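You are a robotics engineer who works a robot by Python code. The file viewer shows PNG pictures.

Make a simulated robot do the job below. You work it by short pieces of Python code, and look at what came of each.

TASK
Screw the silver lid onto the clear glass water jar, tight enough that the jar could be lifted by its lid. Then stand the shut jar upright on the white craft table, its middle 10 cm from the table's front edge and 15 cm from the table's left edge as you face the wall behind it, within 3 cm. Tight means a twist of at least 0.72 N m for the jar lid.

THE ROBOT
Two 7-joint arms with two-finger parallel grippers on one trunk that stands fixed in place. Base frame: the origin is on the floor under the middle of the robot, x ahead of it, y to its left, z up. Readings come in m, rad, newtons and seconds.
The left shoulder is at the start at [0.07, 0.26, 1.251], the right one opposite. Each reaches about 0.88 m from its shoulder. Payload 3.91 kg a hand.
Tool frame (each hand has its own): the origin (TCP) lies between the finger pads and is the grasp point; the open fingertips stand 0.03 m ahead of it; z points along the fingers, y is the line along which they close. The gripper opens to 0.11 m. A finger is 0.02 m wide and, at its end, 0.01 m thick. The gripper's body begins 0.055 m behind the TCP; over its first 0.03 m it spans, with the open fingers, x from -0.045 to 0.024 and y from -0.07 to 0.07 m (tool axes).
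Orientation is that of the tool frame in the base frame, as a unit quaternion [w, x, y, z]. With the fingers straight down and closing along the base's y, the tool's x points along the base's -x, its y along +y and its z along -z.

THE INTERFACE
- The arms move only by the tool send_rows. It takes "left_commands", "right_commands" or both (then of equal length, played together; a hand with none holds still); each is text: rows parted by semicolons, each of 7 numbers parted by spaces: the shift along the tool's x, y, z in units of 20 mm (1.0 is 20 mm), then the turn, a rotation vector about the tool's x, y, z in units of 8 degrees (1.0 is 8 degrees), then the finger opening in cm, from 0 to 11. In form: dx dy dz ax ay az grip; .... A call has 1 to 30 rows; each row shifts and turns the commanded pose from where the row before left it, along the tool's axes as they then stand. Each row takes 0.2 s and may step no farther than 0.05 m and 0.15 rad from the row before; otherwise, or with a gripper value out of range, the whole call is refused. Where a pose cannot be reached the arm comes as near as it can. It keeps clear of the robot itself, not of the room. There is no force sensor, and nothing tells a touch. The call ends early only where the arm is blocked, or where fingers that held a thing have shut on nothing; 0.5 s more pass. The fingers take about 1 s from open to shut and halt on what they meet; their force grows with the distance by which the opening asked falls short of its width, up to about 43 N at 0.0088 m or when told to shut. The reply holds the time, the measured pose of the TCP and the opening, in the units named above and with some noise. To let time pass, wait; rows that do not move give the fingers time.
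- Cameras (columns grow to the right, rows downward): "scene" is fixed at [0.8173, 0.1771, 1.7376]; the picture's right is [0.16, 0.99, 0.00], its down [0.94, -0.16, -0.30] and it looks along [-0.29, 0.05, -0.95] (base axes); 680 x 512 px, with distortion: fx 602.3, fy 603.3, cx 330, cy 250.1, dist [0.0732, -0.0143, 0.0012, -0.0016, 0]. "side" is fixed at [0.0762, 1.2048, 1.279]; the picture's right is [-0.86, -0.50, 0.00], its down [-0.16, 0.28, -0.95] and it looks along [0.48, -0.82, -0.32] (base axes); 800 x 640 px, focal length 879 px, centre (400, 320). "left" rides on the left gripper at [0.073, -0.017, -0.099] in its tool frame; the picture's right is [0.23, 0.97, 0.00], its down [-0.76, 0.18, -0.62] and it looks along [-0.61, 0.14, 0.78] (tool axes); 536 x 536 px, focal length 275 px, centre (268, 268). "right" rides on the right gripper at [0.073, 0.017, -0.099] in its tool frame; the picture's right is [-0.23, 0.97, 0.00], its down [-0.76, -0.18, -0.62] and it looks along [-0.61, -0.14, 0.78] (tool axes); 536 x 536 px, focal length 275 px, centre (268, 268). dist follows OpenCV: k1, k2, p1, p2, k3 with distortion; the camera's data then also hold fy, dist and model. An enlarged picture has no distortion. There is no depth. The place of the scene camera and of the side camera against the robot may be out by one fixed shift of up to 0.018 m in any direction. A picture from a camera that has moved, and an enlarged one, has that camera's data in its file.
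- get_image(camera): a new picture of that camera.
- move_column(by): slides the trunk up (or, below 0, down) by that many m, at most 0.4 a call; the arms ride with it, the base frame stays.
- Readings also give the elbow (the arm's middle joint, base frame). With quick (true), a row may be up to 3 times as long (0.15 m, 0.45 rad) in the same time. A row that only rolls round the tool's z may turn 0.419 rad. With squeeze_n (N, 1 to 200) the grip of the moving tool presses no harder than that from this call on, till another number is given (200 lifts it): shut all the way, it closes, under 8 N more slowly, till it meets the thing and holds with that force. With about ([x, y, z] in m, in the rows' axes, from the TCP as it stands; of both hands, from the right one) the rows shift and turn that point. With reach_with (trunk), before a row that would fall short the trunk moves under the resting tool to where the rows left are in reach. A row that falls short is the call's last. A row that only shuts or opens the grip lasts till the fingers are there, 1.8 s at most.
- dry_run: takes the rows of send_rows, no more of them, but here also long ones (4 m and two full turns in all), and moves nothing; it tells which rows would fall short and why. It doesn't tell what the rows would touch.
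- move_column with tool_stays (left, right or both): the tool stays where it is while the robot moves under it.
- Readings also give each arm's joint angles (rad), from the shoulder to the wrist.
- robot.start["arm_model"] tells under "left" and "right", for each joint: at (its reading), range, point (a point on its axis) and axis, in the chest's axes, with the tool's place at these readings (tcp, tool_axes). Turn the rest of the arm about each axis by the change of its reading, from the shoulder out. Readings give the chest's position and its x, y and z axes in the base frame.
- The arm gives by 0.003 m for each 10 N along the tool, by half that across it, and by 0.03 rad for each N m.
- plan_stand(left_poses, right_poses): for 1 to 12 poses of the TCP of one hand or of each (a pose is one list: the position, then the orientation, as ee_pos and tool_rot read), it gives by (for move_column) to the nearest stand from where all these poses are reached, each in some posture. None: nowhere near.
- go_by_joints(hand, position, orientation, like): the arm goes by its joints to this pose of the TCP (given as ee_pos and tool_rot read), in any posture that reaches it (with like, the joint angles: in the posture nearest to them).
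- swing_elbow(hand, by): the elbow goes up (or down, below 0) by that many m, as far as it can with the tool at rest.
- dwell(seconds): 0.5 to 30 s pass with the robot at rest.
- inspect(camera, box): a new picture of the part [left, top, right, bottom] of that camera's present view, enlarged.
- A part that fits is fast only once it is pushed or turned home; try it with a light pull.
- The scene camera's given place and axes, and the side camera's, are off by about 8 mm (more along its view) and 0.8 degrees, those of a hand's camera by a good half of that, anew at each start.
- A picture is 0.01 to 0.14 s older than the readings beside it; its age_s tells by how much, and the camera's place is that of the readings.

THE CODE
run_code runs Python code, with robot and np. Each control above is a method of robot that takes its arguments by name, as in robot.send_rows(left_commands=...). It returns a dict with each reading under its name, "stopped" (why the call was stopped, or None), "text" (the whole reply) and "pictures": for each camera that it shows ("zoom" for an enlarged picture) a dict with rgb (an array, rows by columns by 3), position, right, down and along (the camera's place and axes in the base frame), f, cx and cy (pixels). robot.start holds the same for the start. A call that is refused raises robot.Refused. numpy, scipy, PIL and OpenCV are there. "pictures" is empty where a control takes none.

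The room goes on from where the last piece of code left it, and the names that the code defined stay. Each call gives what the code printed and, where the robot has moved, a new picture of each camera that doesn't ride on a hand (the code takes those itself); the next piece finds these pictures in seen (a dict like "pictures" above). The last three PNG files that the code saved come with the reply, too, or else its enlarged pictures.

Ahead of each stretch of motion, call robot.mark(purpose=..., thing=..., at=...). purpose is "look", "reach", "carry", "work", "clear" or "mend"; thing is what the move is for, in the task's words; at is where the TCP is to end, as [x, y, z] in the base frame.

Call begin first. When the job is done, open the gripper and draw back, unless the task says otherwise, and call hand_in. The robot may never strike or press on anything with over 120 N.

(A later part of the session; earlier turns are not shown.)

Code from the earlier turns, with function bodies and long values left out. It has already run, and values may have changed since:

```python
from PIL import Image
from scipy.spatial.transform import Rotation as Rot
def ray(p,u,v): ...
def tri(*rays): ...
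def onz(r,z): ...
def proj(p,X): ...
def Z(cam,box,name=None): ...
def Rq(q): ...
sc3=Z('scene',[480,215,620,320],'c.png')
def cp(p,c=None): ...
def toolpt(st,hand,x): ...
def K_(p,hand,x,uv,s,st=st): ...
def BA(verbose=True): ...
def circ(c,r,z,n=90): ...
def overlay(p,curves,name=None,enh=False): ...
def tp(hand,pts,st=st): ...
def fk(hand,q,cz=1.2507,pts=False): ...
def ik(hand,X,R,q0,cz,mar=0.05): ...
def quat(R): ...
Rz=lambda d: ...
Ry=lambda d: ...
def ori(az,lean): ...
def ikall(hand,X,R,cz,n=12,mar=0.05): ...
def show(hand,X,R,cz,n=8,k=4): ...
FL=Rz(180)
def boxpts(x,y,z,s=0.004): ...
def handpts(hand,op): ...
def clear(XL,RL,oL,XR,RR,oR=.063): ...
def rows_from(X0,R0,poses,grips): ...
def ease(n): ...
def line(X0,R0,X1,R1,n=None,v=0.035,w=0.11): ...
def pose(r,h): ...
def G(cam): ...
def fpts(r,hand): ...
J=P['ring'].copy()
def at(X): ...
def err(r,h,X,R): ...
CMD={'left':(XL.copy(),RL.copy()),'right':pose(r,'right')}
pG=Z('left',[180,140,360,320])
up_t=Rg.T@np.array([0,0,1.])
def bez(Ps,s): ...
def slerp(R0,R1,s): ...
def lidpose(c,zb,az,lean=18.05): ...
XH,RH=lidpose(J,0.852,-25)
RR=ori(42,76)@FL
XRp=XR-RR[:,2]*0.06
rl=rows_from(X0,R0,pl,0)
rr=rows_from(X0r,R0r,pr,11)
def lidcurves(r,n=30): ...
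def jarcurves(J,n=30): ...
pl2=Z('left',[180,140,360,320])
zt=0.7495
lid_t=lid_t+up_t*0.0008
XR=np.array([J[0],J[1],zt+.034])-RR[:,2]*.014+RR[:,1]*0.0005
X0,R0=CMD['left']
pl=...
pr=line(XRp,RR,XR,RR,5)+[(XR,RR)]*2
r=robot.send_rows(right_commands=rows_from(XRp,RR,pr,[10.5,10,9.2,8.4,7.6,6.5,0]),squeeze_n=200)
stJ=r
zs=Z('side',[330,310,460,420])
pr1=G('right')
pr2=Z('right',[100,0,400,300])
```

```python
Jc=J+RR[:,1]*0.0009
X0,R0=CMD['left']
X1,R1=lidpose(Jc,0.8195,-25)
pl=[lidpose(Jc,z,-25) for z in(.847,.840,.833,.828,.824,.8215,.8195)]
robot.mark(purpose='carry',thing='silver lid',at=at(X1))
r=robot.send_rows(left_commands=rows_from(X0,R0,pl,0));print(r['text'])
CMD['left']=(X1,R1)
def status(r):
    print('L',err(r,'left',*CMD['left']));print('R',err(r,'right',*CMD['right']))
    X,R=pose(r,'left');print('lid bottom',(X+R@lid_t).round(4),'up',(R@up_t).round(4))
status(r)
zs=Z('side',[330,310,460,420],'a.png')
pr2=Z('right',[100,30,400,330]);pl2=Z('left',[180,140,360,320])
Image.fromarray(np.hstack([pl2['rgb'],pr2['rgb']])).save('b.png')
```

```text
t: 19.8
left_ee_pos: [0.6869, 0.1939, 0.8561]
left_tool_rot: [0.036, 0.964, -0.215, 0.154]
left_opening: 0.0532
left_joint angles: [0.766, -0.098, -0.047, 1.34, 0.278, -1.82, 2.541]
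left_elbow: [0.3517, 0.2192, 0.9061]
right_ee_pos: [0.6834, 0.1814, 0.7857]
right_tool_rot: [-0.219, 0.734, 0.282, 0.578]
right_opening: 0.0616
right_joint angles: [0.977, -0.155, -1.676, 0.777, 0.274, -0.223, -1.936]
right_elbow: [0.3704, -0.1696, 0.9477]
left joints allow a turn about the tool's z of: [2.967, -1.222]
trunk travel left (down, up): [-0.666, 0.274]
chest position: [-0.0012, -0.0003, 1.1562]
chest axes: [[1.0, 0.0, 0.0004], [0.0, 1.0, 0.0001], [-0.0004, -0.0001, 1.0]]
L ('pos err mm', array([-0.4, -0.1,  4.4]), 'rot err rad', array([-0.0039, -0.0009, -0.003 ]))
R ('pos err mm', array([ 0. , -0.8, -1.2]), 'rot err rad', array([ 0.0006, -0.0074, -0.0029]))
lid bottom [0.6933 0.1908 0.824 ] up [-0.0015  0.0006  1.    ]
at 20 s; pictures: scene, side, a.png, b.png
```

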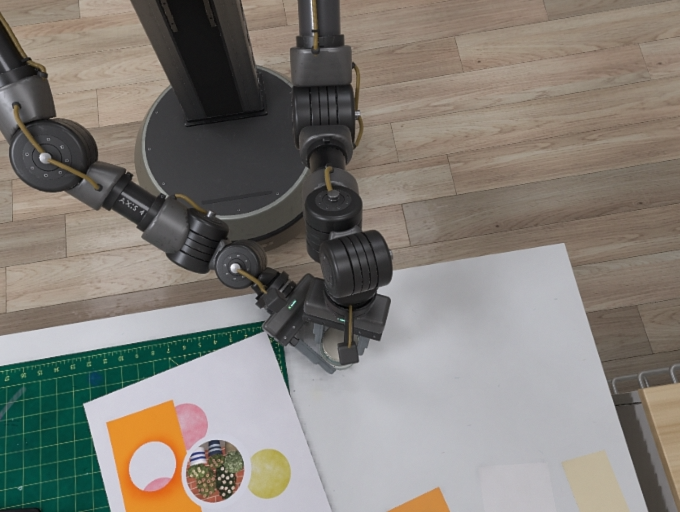

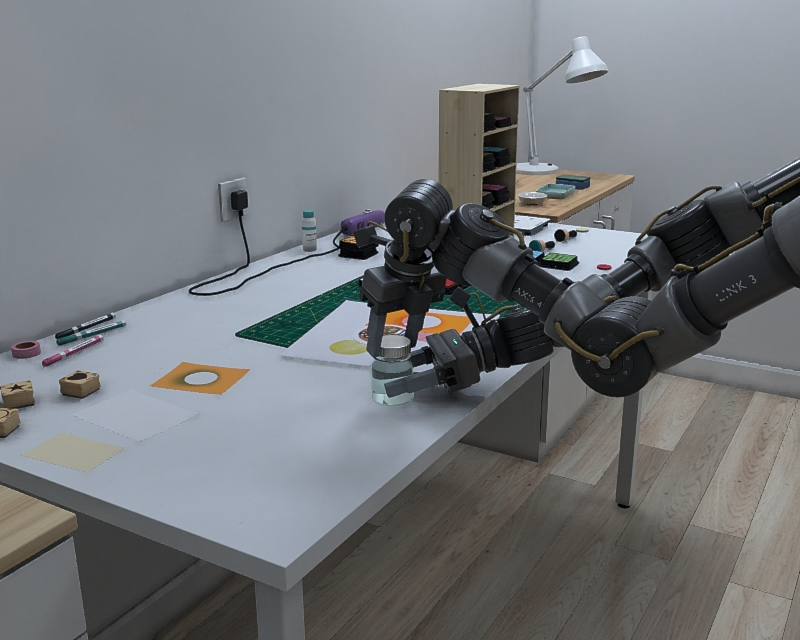

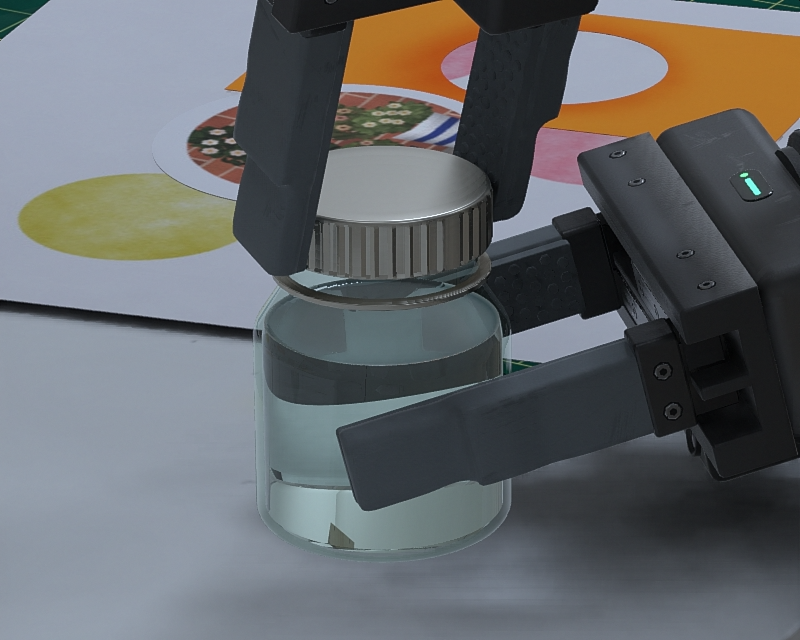

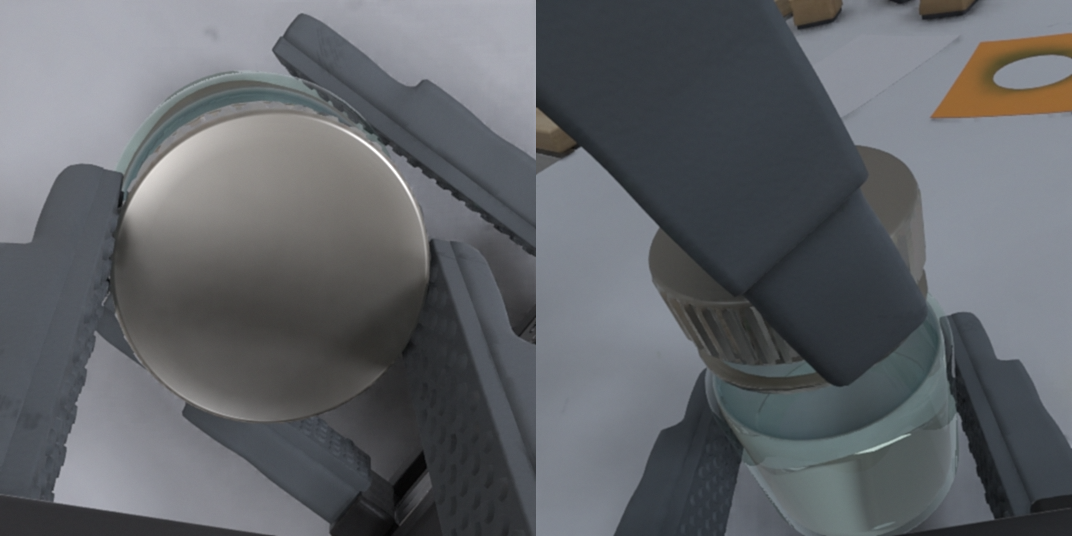

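```python
X0,R0=CMD['left']
azs=np.arange(-36,-341,-11.)
pl=[lidpose(Jc,.8205,a) for a in azs]
print(robot.dry_run(left_commands=rows_from(X0,R0,pl,0))['text'])
q=np.array(r['left_joint angles'])
for i,(a,(X,R)) in enumerate(zip(azs,pl)):
    q,e=ik('left',X,R,q,1.156);print(i+1,a,clear(X,R,.054,XR,RR)[0],q.round(2),round(e,4))
```

```text
left hand would fall short: row 12, 13, 14, 15, 16, 17, 18, 19, 20, 21, 22, 23, 24 (row 12: the arm is stretched; short by 0.003 m and 0.087 rad; another posture of the arm reaches the last pose; with reach_with the robot looks for a place from which the rows are in reach)
1 -36.0 0.0232 [ 0.78 -0.13  0.05  1.31  0.19 -1.83  2.37] 0.0
2 -47.0 0.0241 [ 0.81 -0.15  0.14  1.27  0.11 -1.85  2.2 ] 0.0
3 -58.0 0.023 [ 0.84 -0.16  0.22  1.21  0.03 -1.87  2.05] 0.0
4 -69.0 0.0205 [ 0.88 -0.16  0.28  1.15 -0.04 -1.9   1.9 ] 0.0
5 -80.0 0.0188 [ 0.92 -0.16  0.33  1.07 -0.12 -1.92  1.77] 0.0
6 -91.0 0.0191 [ 0.96 -0.15  0.36  0.97 -0.19 -1.93  1.64] 0.0
7 -102.0 0.0207 [ 1.01 -0.13  0.39  0.86 -0.26 -1.94  1.52] 0.0
8 -113.0 0.0222 [ 1.07 -0.11  0.39  0.74 -0.32 -1.93  1.4 ] 0.0
9 -124.0 0.0242 [ 1.13 -0.08  0.37  0.59 -0.37 -1.9   1.28] 0.0
10 -135.0 0.0264 [ 1.2  -0.05  0.31  0.41 -0.36 -1.85  1.12] 0.0
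11 -146.0 0.0255 [ 1.3  -0.05  0.2   0.2  -0.12 -1.76  0.73] 0.0001
12 -157.0 0.0232 [ 1.31 -0.07  0.12  0.18 -0.   -1.77  0.46] 0.0052
13 -168.0 0.0215 [ 1.31 -0.08  0.07  0.18 -0.   -1.78  0.29] 0.0091
14 -179.0 0.02 [ 1.31 -0.1   0.01  0.18 -0.   -1.79  0.11] 0.0112
15 -190.0 0.0187 [ 1.31 -0.11 -0.05  0.18  0.   -1.79 -0.06] 0.0115
16 -201.0 0.0189 [ 1.31 -0.12 -0.11  0.18 -0.   -1.78 -0.23] 0.01
17 -212.0 0.0214 [ 1.31 -0.14 -0.16  0.18 -0.   -1.77 -0.4 ] 0.0067
18 -223.0 0.0236 [ 1.31 -0.15 -0.21  0.18 -0.   -1.75 -0.57] 0.0017
19 -234.0 0.0235 [ 1.2  -0.12 -0.24  0.43 -0.13 -1.86 -0.63] 0.0
20 -245.0 0.0169 [ 1.14 -0.11 -0.24  0.57 -0.24 -1.9  -0.71] 0.0
21 -256.0 0.0135 [ 1.09 -0.1  -0.24  0.69 -0.35 -1.92 -0.8 ] 0.0
22 -267.0 0.0126 [ 1.04 -0.09 -0.22  0.79 -0.46 -1.93 -0.9 ] 0.0
23 -278.0 0.0192 [ 1.   -0.08 -0.2   0.87 -0.56 -1.94 -1.  ] 0.0
24 -289.0 0.0159 [ 0.97 -0.08 -0.16  0.95 -0.67 -1.93 -1.12] 0.0
25 -300.0 0.0137 [ 0.94 -0.08 -0.11  1.01 -0.77 -1.92 -1.24] 0.0
26 -311.0 0.015 [ 0.91 -0.08 -0.06  1.06 -0.88 -1.91 -1.36] 0.0
27 -322.0 0.0142 [ 0.89 -0.09  0.01  1.1  -0.98 -1.89 -1.5 ] 0.0
28 -333.0 0.0148 [ 0.88 -0.1   0.08  1.13 -1.08 -1.88 -1.64] 0.0
at 20 s; pictures: scene, side
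```

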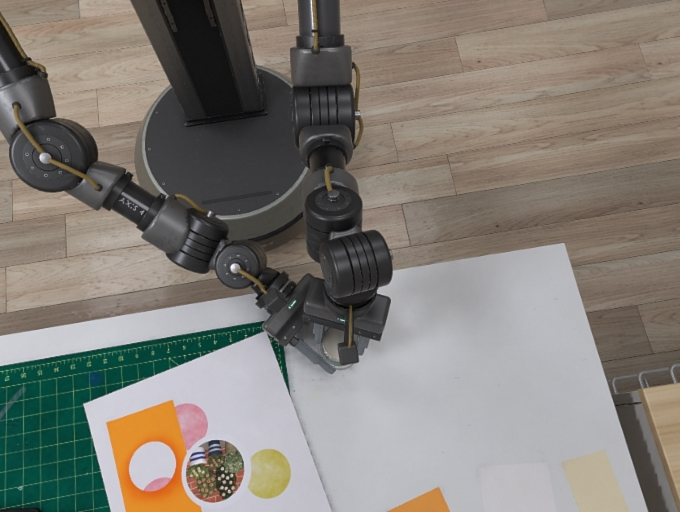

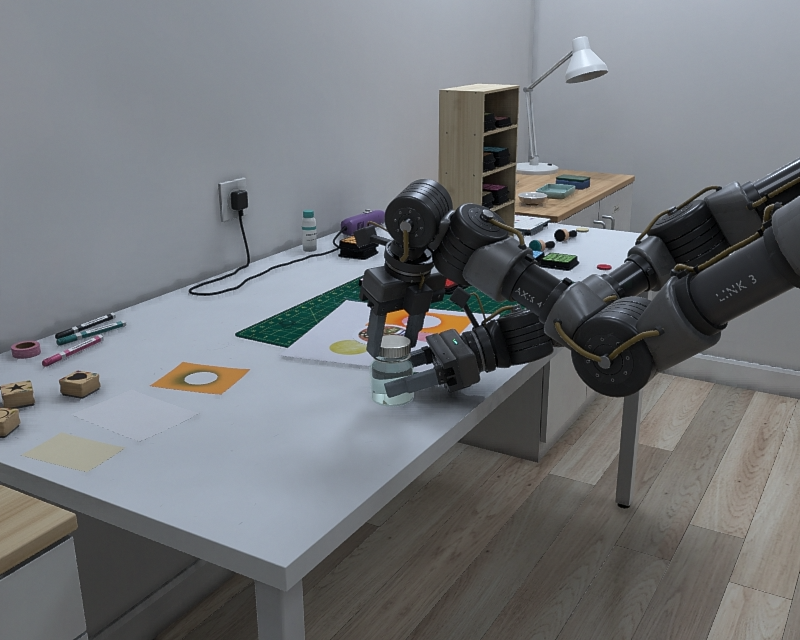

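```python
pl=[lidpose(Jc,.8195+.001*s,-25-105*s) for s in ease(16)]
robot.mark(purpose='work',thing='silver lid',at=at(pl[-1][0]))
r=robot.send_rows(left_commands=rows_from(X0,R0,pl,0));print(r['text'])
CMD['left']=pl[-1];status(r)
def pics():
    Z('side',[330,310,460,420],'a.png')
    pr2=Z('right',[100,30,400,330]);pl2=Z('left',[180,140,360,320])
    Image.fromarray(np.hstack([pl2['rgb'],pr2['rgb']])).save('b.png')
pics()
```

```text
t: 23.4
left_ee_pos: [0.6985, 0.1953, 0.8547]
left_tool_rot: [-0.144, -0.418, 0.894, -0.068]
left_opening: 0.0532
left_joint angles: [1.183, -0.056, 0.365, 0.463, -0.426, -1.871, 1.246]
left_elbow: [0.4277, 0.2489, 1.0396]
right_ee_pos: [0.6831, 0.1813, 0.7858]
right_tool_rot: [-0.219, 0.736, 0.282, 0.575]
right_opening: 0.0616
right_joint angles: [0.981, -0.154, -1.674, 0.785, 0.265, -0.232, -1.934]
right_elbow: [0.3759, -0.1722, 0.9488]
left joints allow a turn about the tool's z of: [4.363, -2.618]
trunk travel left (down, up): [-0.666, 0.274]
chest position: [-0.001, -0.0007, 1.154]
chest axes: [[1.0, 0.0, 0.0007], [0.0, 1.0, 0.0002], [-0.0007, -0.0002, 1.0]]
L ('pos err mm', array([ 0.2, -1.2,  2. ]), 'rot err rad', array([-0.0046,  0.0022,  0.0022]))
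R ('pos err mm', array([-0.3, -0.9, -1.1]), 'rot err rad', array([-0.002 , -0.0007, -0.0028]))
lid bottom [0.6939 0.1897 0.8226] up [-0.0009  0.006   1.    ]
at 23 s; pictures: scene, side, a.png, b.png
```

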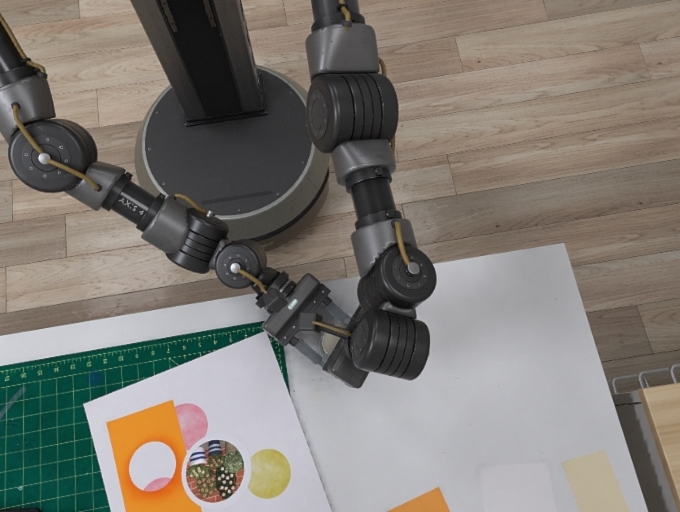

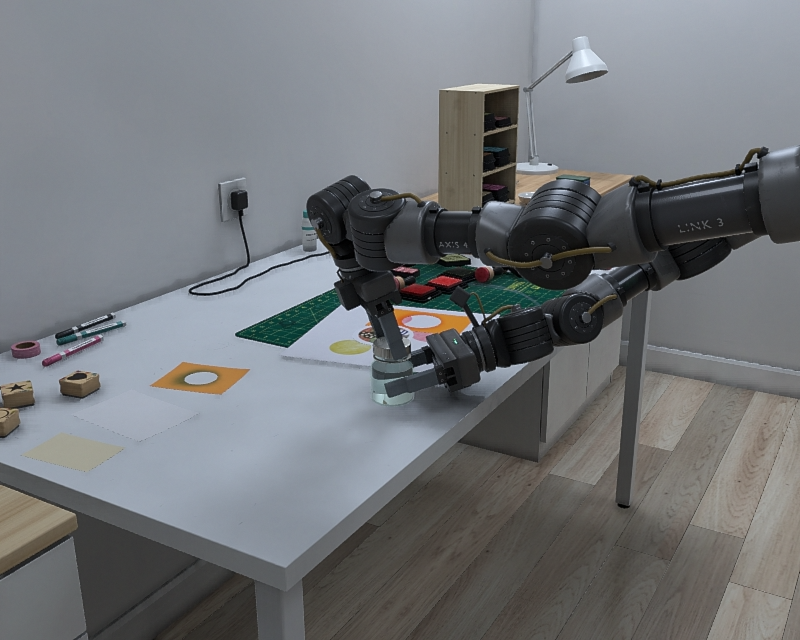

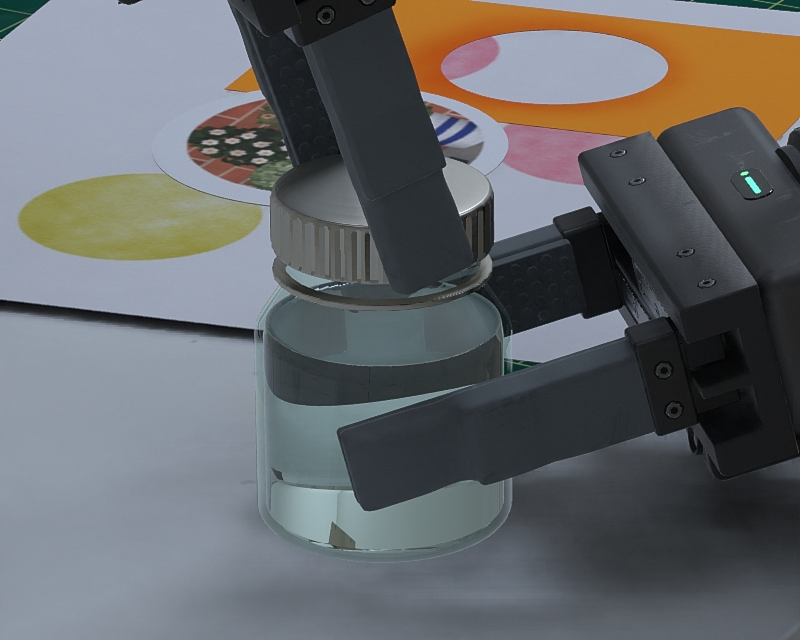

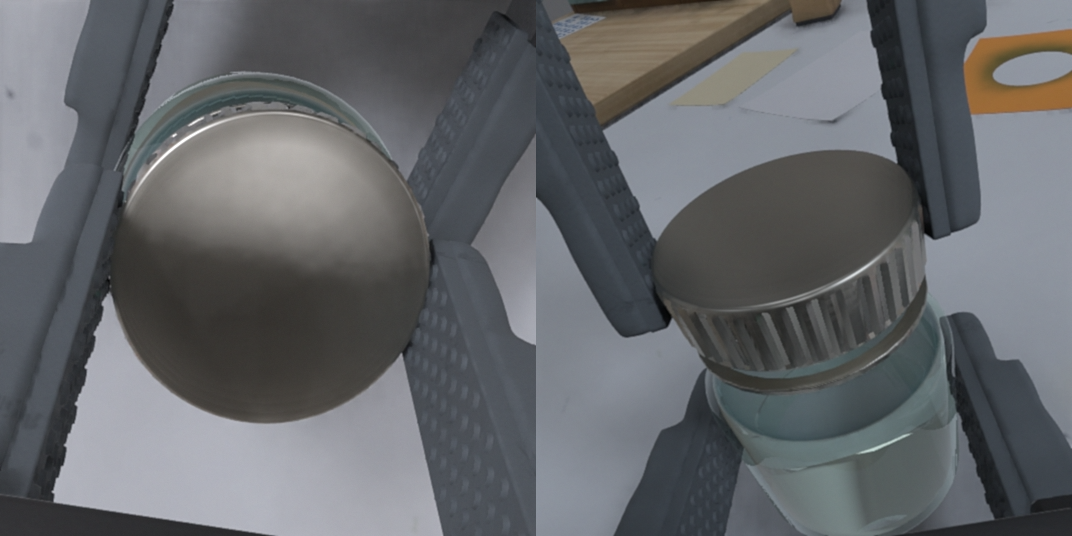

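```python
Jc=np.array([0.6937,0.1906])
X0,R0=CMD['left']
tip0=X0+R0[:,2]*.026
tip1=np.array([Jc[0],Jc[1],.8234+.004])
A0=-20
pl=[(X0+[0,0,.001],R0)]+[(X0+[0,0,.002],R0)]*2
for s in ease(16):
    R=ori(-130+(A0+130)*s,18.05*(1-min(1,s*1.2)))@FL
    pl.append((tip0+[0,0,.002]+(tip1-tip0-[0,0,.002])*s-R[:,2]*.026,R))
print([clear(X,R,.068,XR,RR)[0].item() for X,R in pl])
ext=[(pl[-1][0],ori(a,0)@FL) for a in(-100,-180,-260,-340,-345,-350,-355,-360)]
d=robot.dry_run(left_commands=rows_from(X0,R0,pl+ext,6.8))['text'];print(d)
d=robot.dry_run(left_commands=rows_from(X0,R0,pl,6.8))['text'];print(d)
if 'every row' in d:
    robot.mark(purpose='reach',thing='silver lid',at=at(pl[-1][0]))
    pl=[(X0,R0)]+pl[3:]
    r=robot.send_rows(left_commands=rows_from(X0,R0,pl,6.8));print(r['text'])
    CMD['left']=pl[-1];status(r);pics()
```

```text
[0.026, 0.027, 0.027, 0.026, 0.025, 0.024, 0.0229, 0.0215, 0.0203, 0.0188, 0.0169, 0.0157, 0.0156, 0.0164, 0.016, 0.0156, 0.0159, 0.0166, 0.0173]
every row is in reach
every row is in reach
t: 27.4
left_ee_pos: [0.6927, 0.1901, 0.8535]
left_tool_rot: [0.003, 0.985, -0.173, 0.002]
left_opening: 0.0684
left_joint angles: [0.965, -0.077, -0.19, 0.958, 0.337, -1.936, 2.649]
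left_elbow: [0.3967, 0.2264, 0.9662]
right_ee_pos: [0.6832, 0.1817, 0.7858]
right_tool_rot: [-0.219, 0.736, 0.282, 0.576]
right_opening: 0.0616
right_joint angles: [0.981, -0.152, -1.674, 0.791, 0.265, -0.232, -1.934]
right_elbow: [0.3759, -0.1722, 0.9488]
left joints allow a turn about the tool's z of: [3.142, -1.222]
trunk travel left (down, up): [-0.666, 0.274]
chest position: [0.0009, -0.0001, 1.1549]
chest axes: [[1.0, 0.0, -0.0001], [0.0, 1.0, -0.0001], [0.0001, 0.0001, 1.0]]
L ('pos err mm', array([-1. , -0.5,  0.1]), 'rot err rad', array([-0.0066, -0.0029,  0.0013]))
R ('pos err mm', array([-0.2, -0.5, -1.1]), 'rot err rad', array([-0.0014, -0.0022, -0.0032]))
lid bottom [0.6898 0.191  0.8207] up [ 0.2882 -0.1027  0.952 ]
at 27 s; pictures: scene, side, a.png, b.png
```

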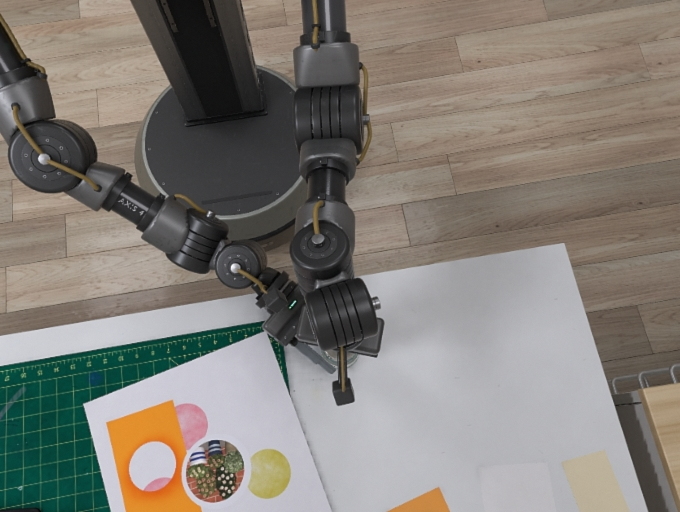

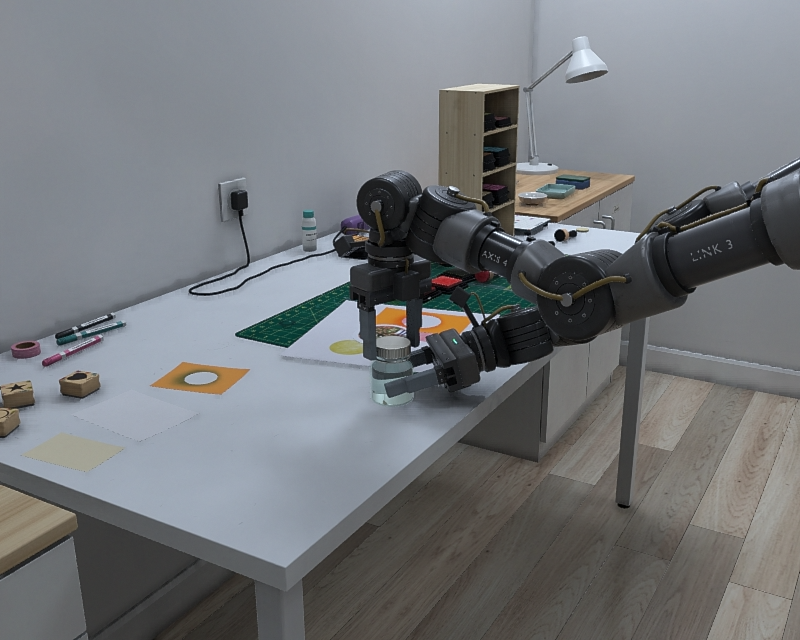

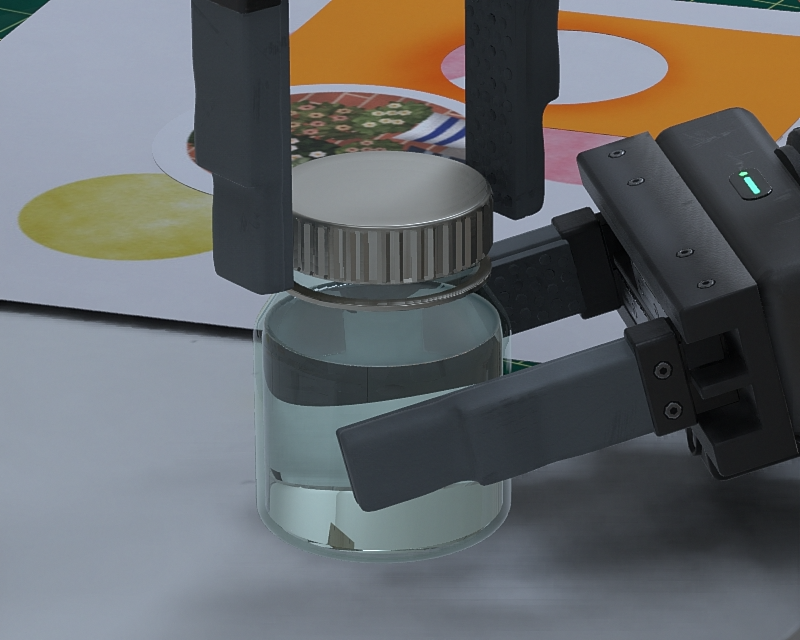

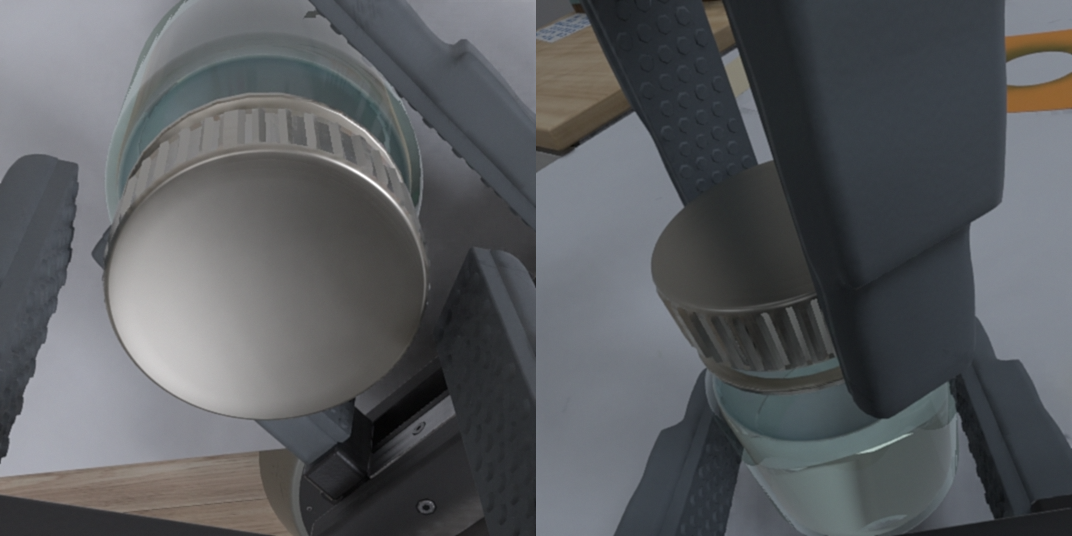

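```python
X0,R0=CMD['left'];AZ=A0
def spin(X0,a0,da,n,pitch=.0045,dz0=0):
    return [(X0+[0,0,-dz0*min(1,3*s)-pitch*da*s/360],ori(a0-da*s,0)@FL) for s in ease(n)]
print(robot.dry_run(left_commands=rows_from(X0,R0,[(X0,R0)]+spin(X0,AZ,340,24),5.3))['text'])
pl=[(X0,R0)]+spin(X0,AZ,160,10,dz0=.001)
robot.mark(purpose='work',thing='silver lid',at=at(pl[-1][0]))
r=robot.send_rows(left_commands=rows_from(X0,R0,pl,0),squeeze_n=30);print(r['text'])
AZ-=160;CMD['left']=pl[-1];status(r);pics()
```

```text
every row is in reach
t: 30.8
left_ee_pos: [0.6947, 0.1898, 0.8514]
left_tool_rot: [0.002, -0.006, 1.0, 0.0]
left_opening: 0.0533
left_joint angles: [1.045, -0.106, 0.26, 0.777, -0.895, -1.927, 0.833]
left_elbow: [0.4105, 0.2266, 0.9927]
right_ee_pos: [0.6833, 0.1811, 0.7869]
right_tool_rot: [-0.214, 0.736, 0.275, 0.58]
right_opening: 0.0616
right_joint angles: [0.974, -0.155, -1.674, 0.794, 0.284, -0.253, -1.941]
right_elbow: [0.3719, -0.1716, 0.9494]
left joints allow a turn about the tool's z of: [0.349, -4.014]
trunk travel left (down, up): [-0.666, 0.274]
chest position: [0.0009, -0.0002, 1.1549]
chest axes: [[1.0, -0.0003, 0.0], [0.0003, 1.0, 0.0], [0.0, 0.0, 1.0]]
L ('pos err mm', array([ 1. , -0.8,  1. ]), 'rot err rad', array([ 0.   , -0.004,  0.012]))
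R ('pos err mm', array([-0.1, -1.1,  0. ]), 'rot err rad', array([ 0.0016, -0.0078, -0.021 ]))
lid bottom [0.6981 0.1898 0.8186] up [-0.3145 -0.0004  0.9492]
at 31 s; pictures: scene, side, a.png, b.png
```

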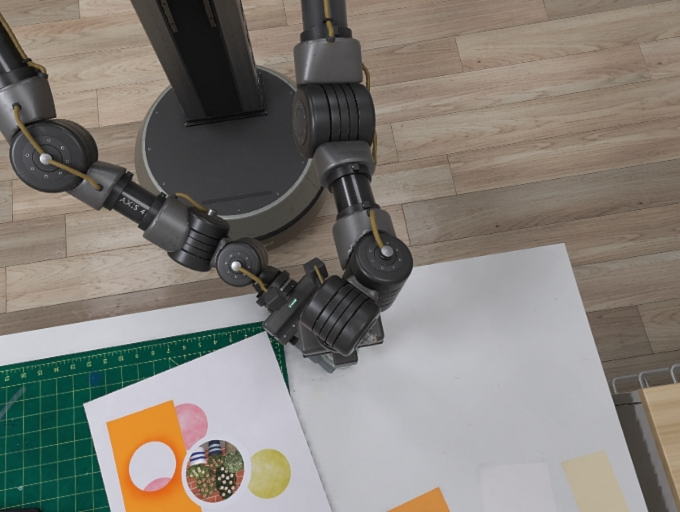

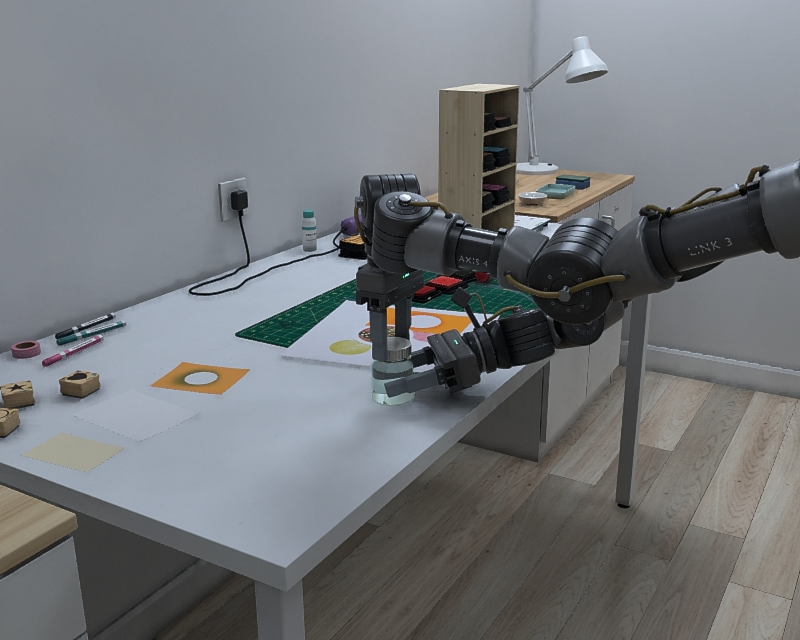

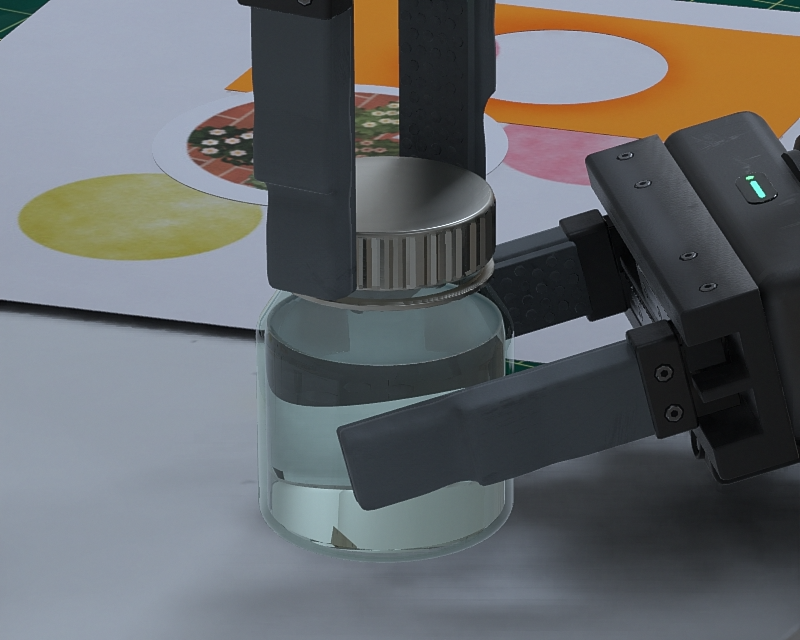

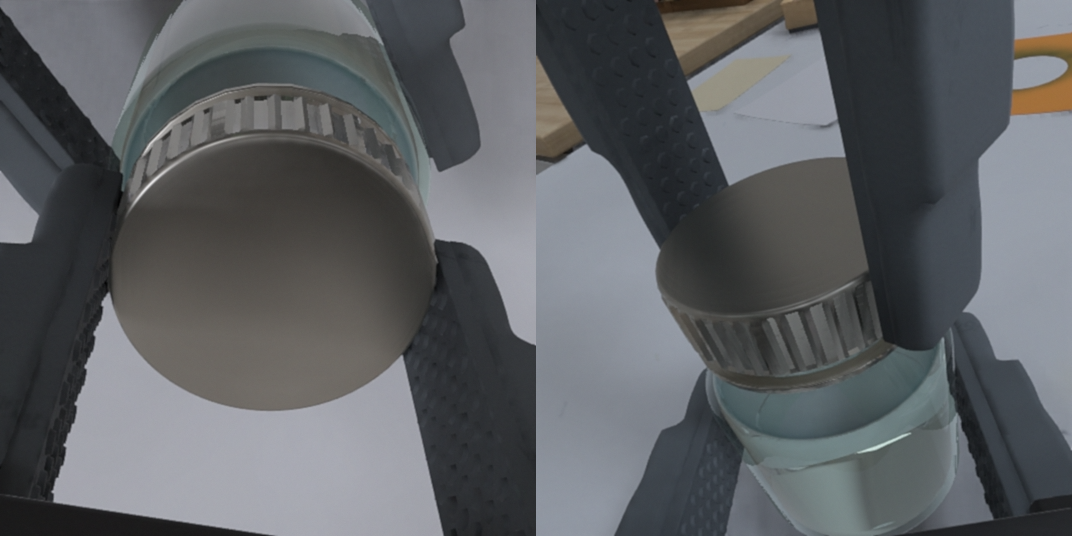

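```python
def close():
    return Z('left',[205,150,335,280])['rgb'],Z('right',[170,160,330,320])['rgb'],Z('side',[360,345,425,410])['rgb'][50:586,130:666]
c0=close()
X0,R0=CMD['left']
pl=[(X+np.array([-.0007,-.0003,0])*s,R) for (X,R),s in zip(spin(X0,AZ,12,4,pitch=.003),ease(4))]
d=robot.dry_run(left_commands=rows_from(X0,R0,pl,0))['text'];print(d)
if 'every row' in d:
    robot.mark(purpose='work',thing='silver lid',at=at(pl[-1][0]))
    r=robot.send_rows(left_commands=rows_from(X0,R0,pl,0),squeeze_n=200);print(r['text'])
    AZ-=12;CMD['left']=pl[-1];status(r)
    c1=close()
    Image.fromarray(np.vstack([np.hstack(c0),np.hstack(c1)])).save('a.png')
```

```text
every row is in reach
t: 32.0
left_ee_pos: [0.6924, 0.1901, 0.8519]
left_tool_rot: [0.002, 0.088, 0.996, 0.0]
left_opening: 0.0526
left_joint angles: [1.059, -0.103, 0.276, 0.744, -0.965, -1.925, 0.71]
left_elbow: [0.4155, 0.2295, 0.9946]
right_ee_pos: [0.6832, 0.1812, 0.7869]
right_tool_rot: [-0.211, 0.739, 0.269, 0.58]
right_opening: 0.0616
right_joint angles: [0.97, -0.159, -1.67, 0.792, 0.286, -0.271, -1.941]
right_elbow: [0.3728, -0.1709, 0.9454]
left joints allow a turn about the tool's z of: [0.175, -4.189]
trunk travel left (down, up): [-0.666, 0.274]
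chest position: [0.0002, 0.0012, 1.1542]
chest axes: [[1.0, 0.0001, 0.0005], [-0.0001, 1.0, 0.0001], [-0.0005, -0.0001, 1.0]]
L ('pos err mm', array([-0.6, -0.2,  1.6]), 'rot err rad', array([-0.0004, -0.004 ,  0.0332]))
R ('pos err mm', array([-0.2, -1. ,  0. ]), 'rot err rad', array([ 0.0027, -0.0034, -0.035 ]))
lid bottom [0.6957 0.1895 0.8191] up [-0.3091  0.0581  0.9492]
at 32 s; pictures: scene, side, a.png
```

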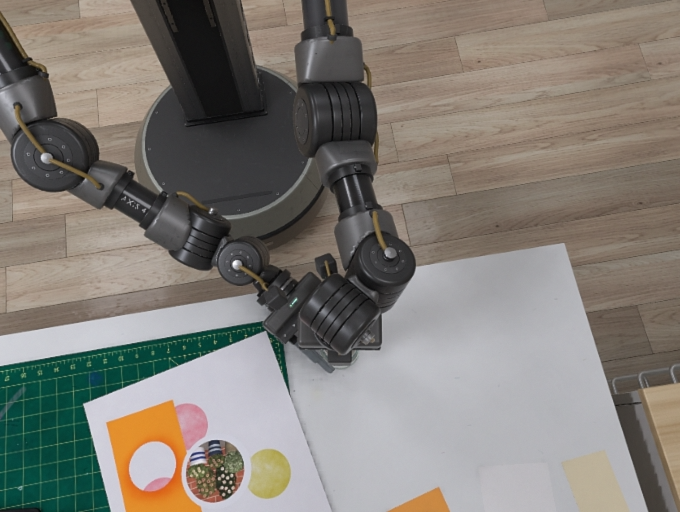

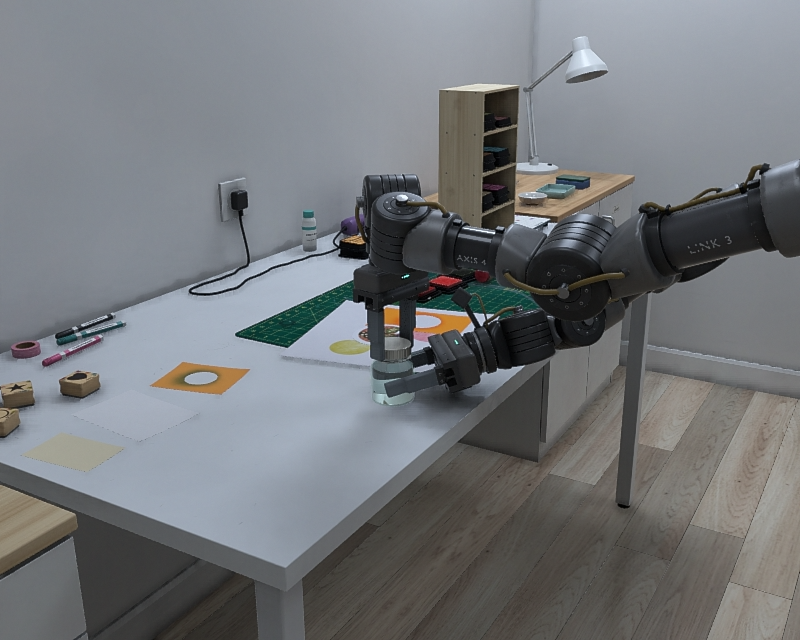

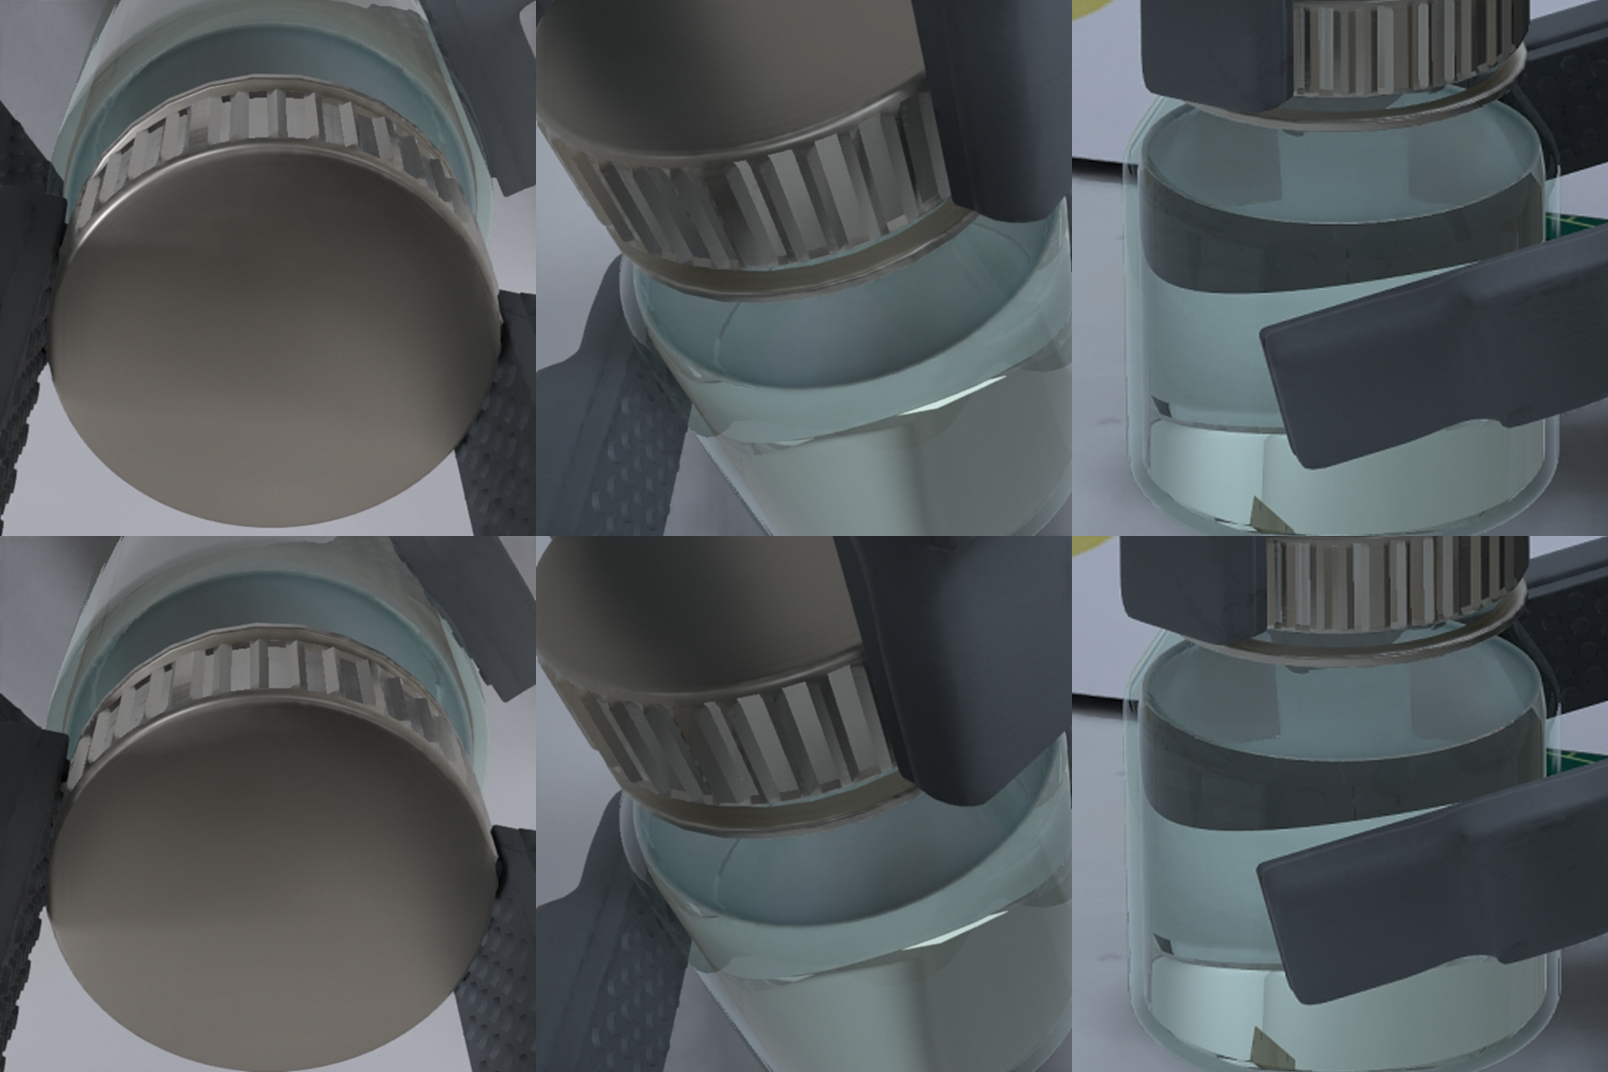

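```python
X0,R0=CMD['left']
pl=[(X+np.array([0,0,.0008])*s,R) for (X,R),s in zip(spin(X0,AZ,5,3,pitch=0),ease(3))]
robot.mark(purpose='work',thing='silver lid',at=at(pl[-1][0]))
r=robot.send_rows(left_commands=rows_from(X0,R0,pl,0));print(r['text'])
AZ-=5;CMD['left']=pl[-1];status(r)
c2=close()
Image.fromarray(np.vstack([np.hstack(c1),np.hstack(c2)])).save('a.png')
```

```text
t: 33.0
left_ee_pos: [0.6924, 0.1903, 0.8517]
left_tool_rot: [0.0, 0.132, 0.991, 0.0]
left_opening: 0.0525
left_joint angles: [1.07, -0.099, 0.284, 0.721, -0.998, -1.925, 0.649]
left_elbow: [0.414, 0.232, 1.0019]
right_ee_pos: [0.6824, 0.1823, 0.7871]
right_tool_rot: [-0.21, 0.739, 0.268, 0.581]
right_opening: 0.0616
right_joint angles: [0.97, -0.161, -1.67, 0.791, 0.29, -0.271, -1.941]
right_elbow: [0.3715, -0.1691, 0.9442]
left joints allow a turn about the tool's z of: [0.0, -4.363]
trunk travel left (down, up): [-0.666, 0.274]
chest position: [-0.0006, 0.0002, 1.1549]
chest axes: [[1.0, 0.0, 0.0], [0.0, 1.0, -0.0001], [0.0, 0.0001, 1.0]]
L ('pos err mm', array([-0.6,  0. ,  0.6]), 'rot err rad', array([0.    , 0.    , 0.0319]))
R ('pos err mm', array([-1. ,  0.1,  0.2]), 'rot err rad', array([ 0.003, -0.005, -0.038]))
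lid bottom [0.6955 0.1895 0.8189] up [-0.299   0.0845  0.9505]
at 33 s; pictures: scene, side, a.png
```

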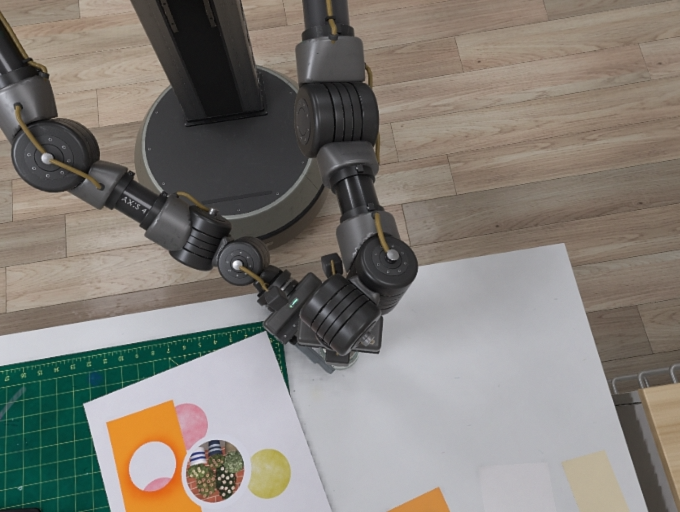

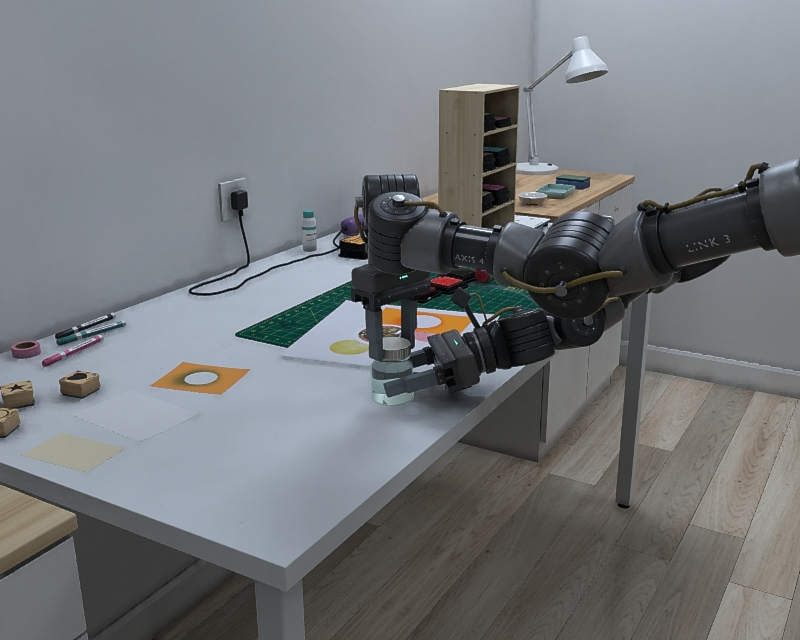

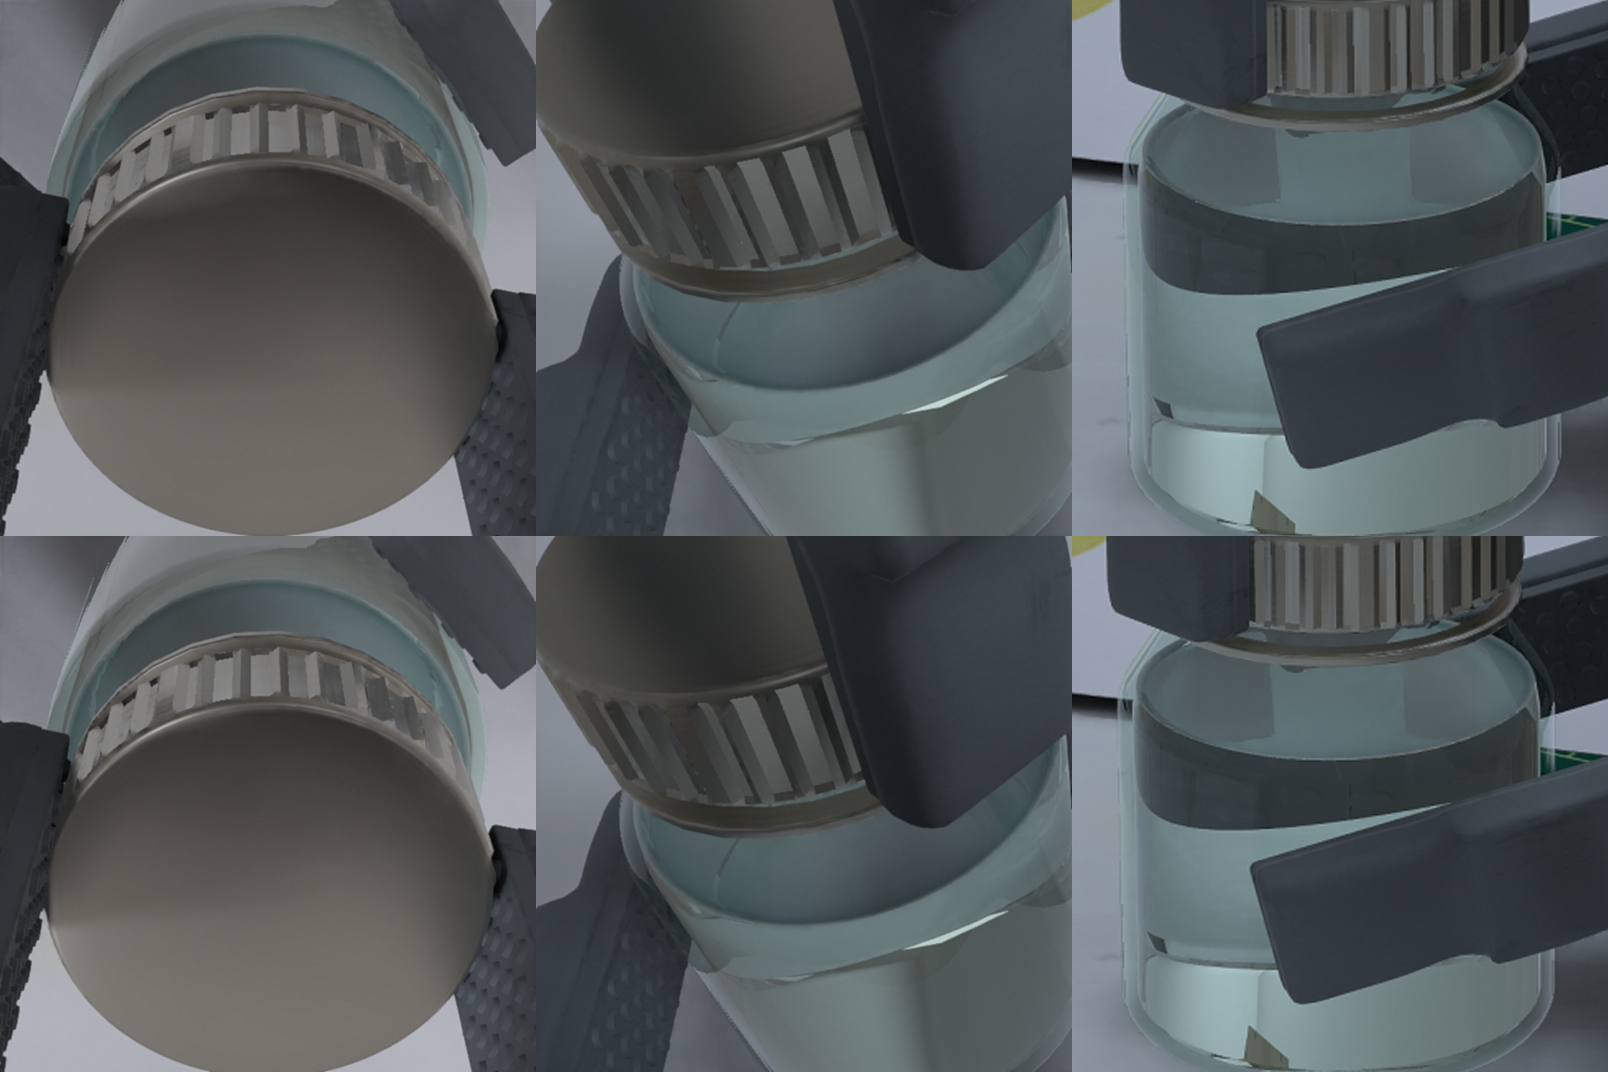

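```python
for nm,rr_ in (('before',stJ),('now',r)):
    X,R=fk('right',rr_['right_joint angles']);print(nm,'right yaw by joints',Rot.from_matrix(R@RR.T).as_rotvec().round(4))
X,R=fk('left',r['left_joint angles']);print('left',Rot.from_matrix(R@CMD['left'][1].T).as_rotvec().round(4))
fe=[onz(ray(cp(p),*uv),zt) for p,uv in[(sc3,(411,136)),(sc3,(0,202))]];le=[onz(ray(cp(p),*uv),zt) for p,uv in[(sc3,(411,136)),(sc3,(523,512))]]
print(fe,le)
GOAL=np.array([fe[1][0]+.10,le[1][1]-.15]);print(GOAL)
X0,R0=CMD['left']
XRb=XR-RR[:,2]*0.11+[0,0,.02]
pr=[(XR,RR)]+[(bez([XR,XR-RR[:,2]*.07,XRb],s),RR) for s in ease(8)]
XU=X0+[0,0,.015]
pl=[(X0,R0)]*4+line(X0,R0,XU,R0,5)
XG=np.array([GOAL[0],GOAL[1],X0[2]+.0002]);RGo=ori(AZ+20,0)@FL
pc=[(bez([XU,XU+[0,.02,.03],XG+[0,0,.065],XG],s),slerp(R0,RGo,s*1.15)) for s in ease(16)]
print(robot.dry_run(left_commands=rows_from(X0,R0,pl+pc,0),right_commands=rows_from(XR,RR,pr+[pr[-1]]*16,9.5))['text'])
```

```text
before right yaw by joints [-0.0018 -0.0045 -0.0026]
now right yaw by joints [ 0.0051 -0.0043 -0.0395]
left [ 0.0005 -0.0004  0.0309]
[array([0.57606678, 0.59798554, 0.7495    ]), array([0.57578502, 0.45134171, 0.7495    ])] [array([0.57606678, 0.59798554, 0.7495    ]), array([0.71078365, 0.59855527, 0.7495    ])]
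[0.67578502 0.44855527]
every row is in reach
at 33 s; pictures: scene, side
```

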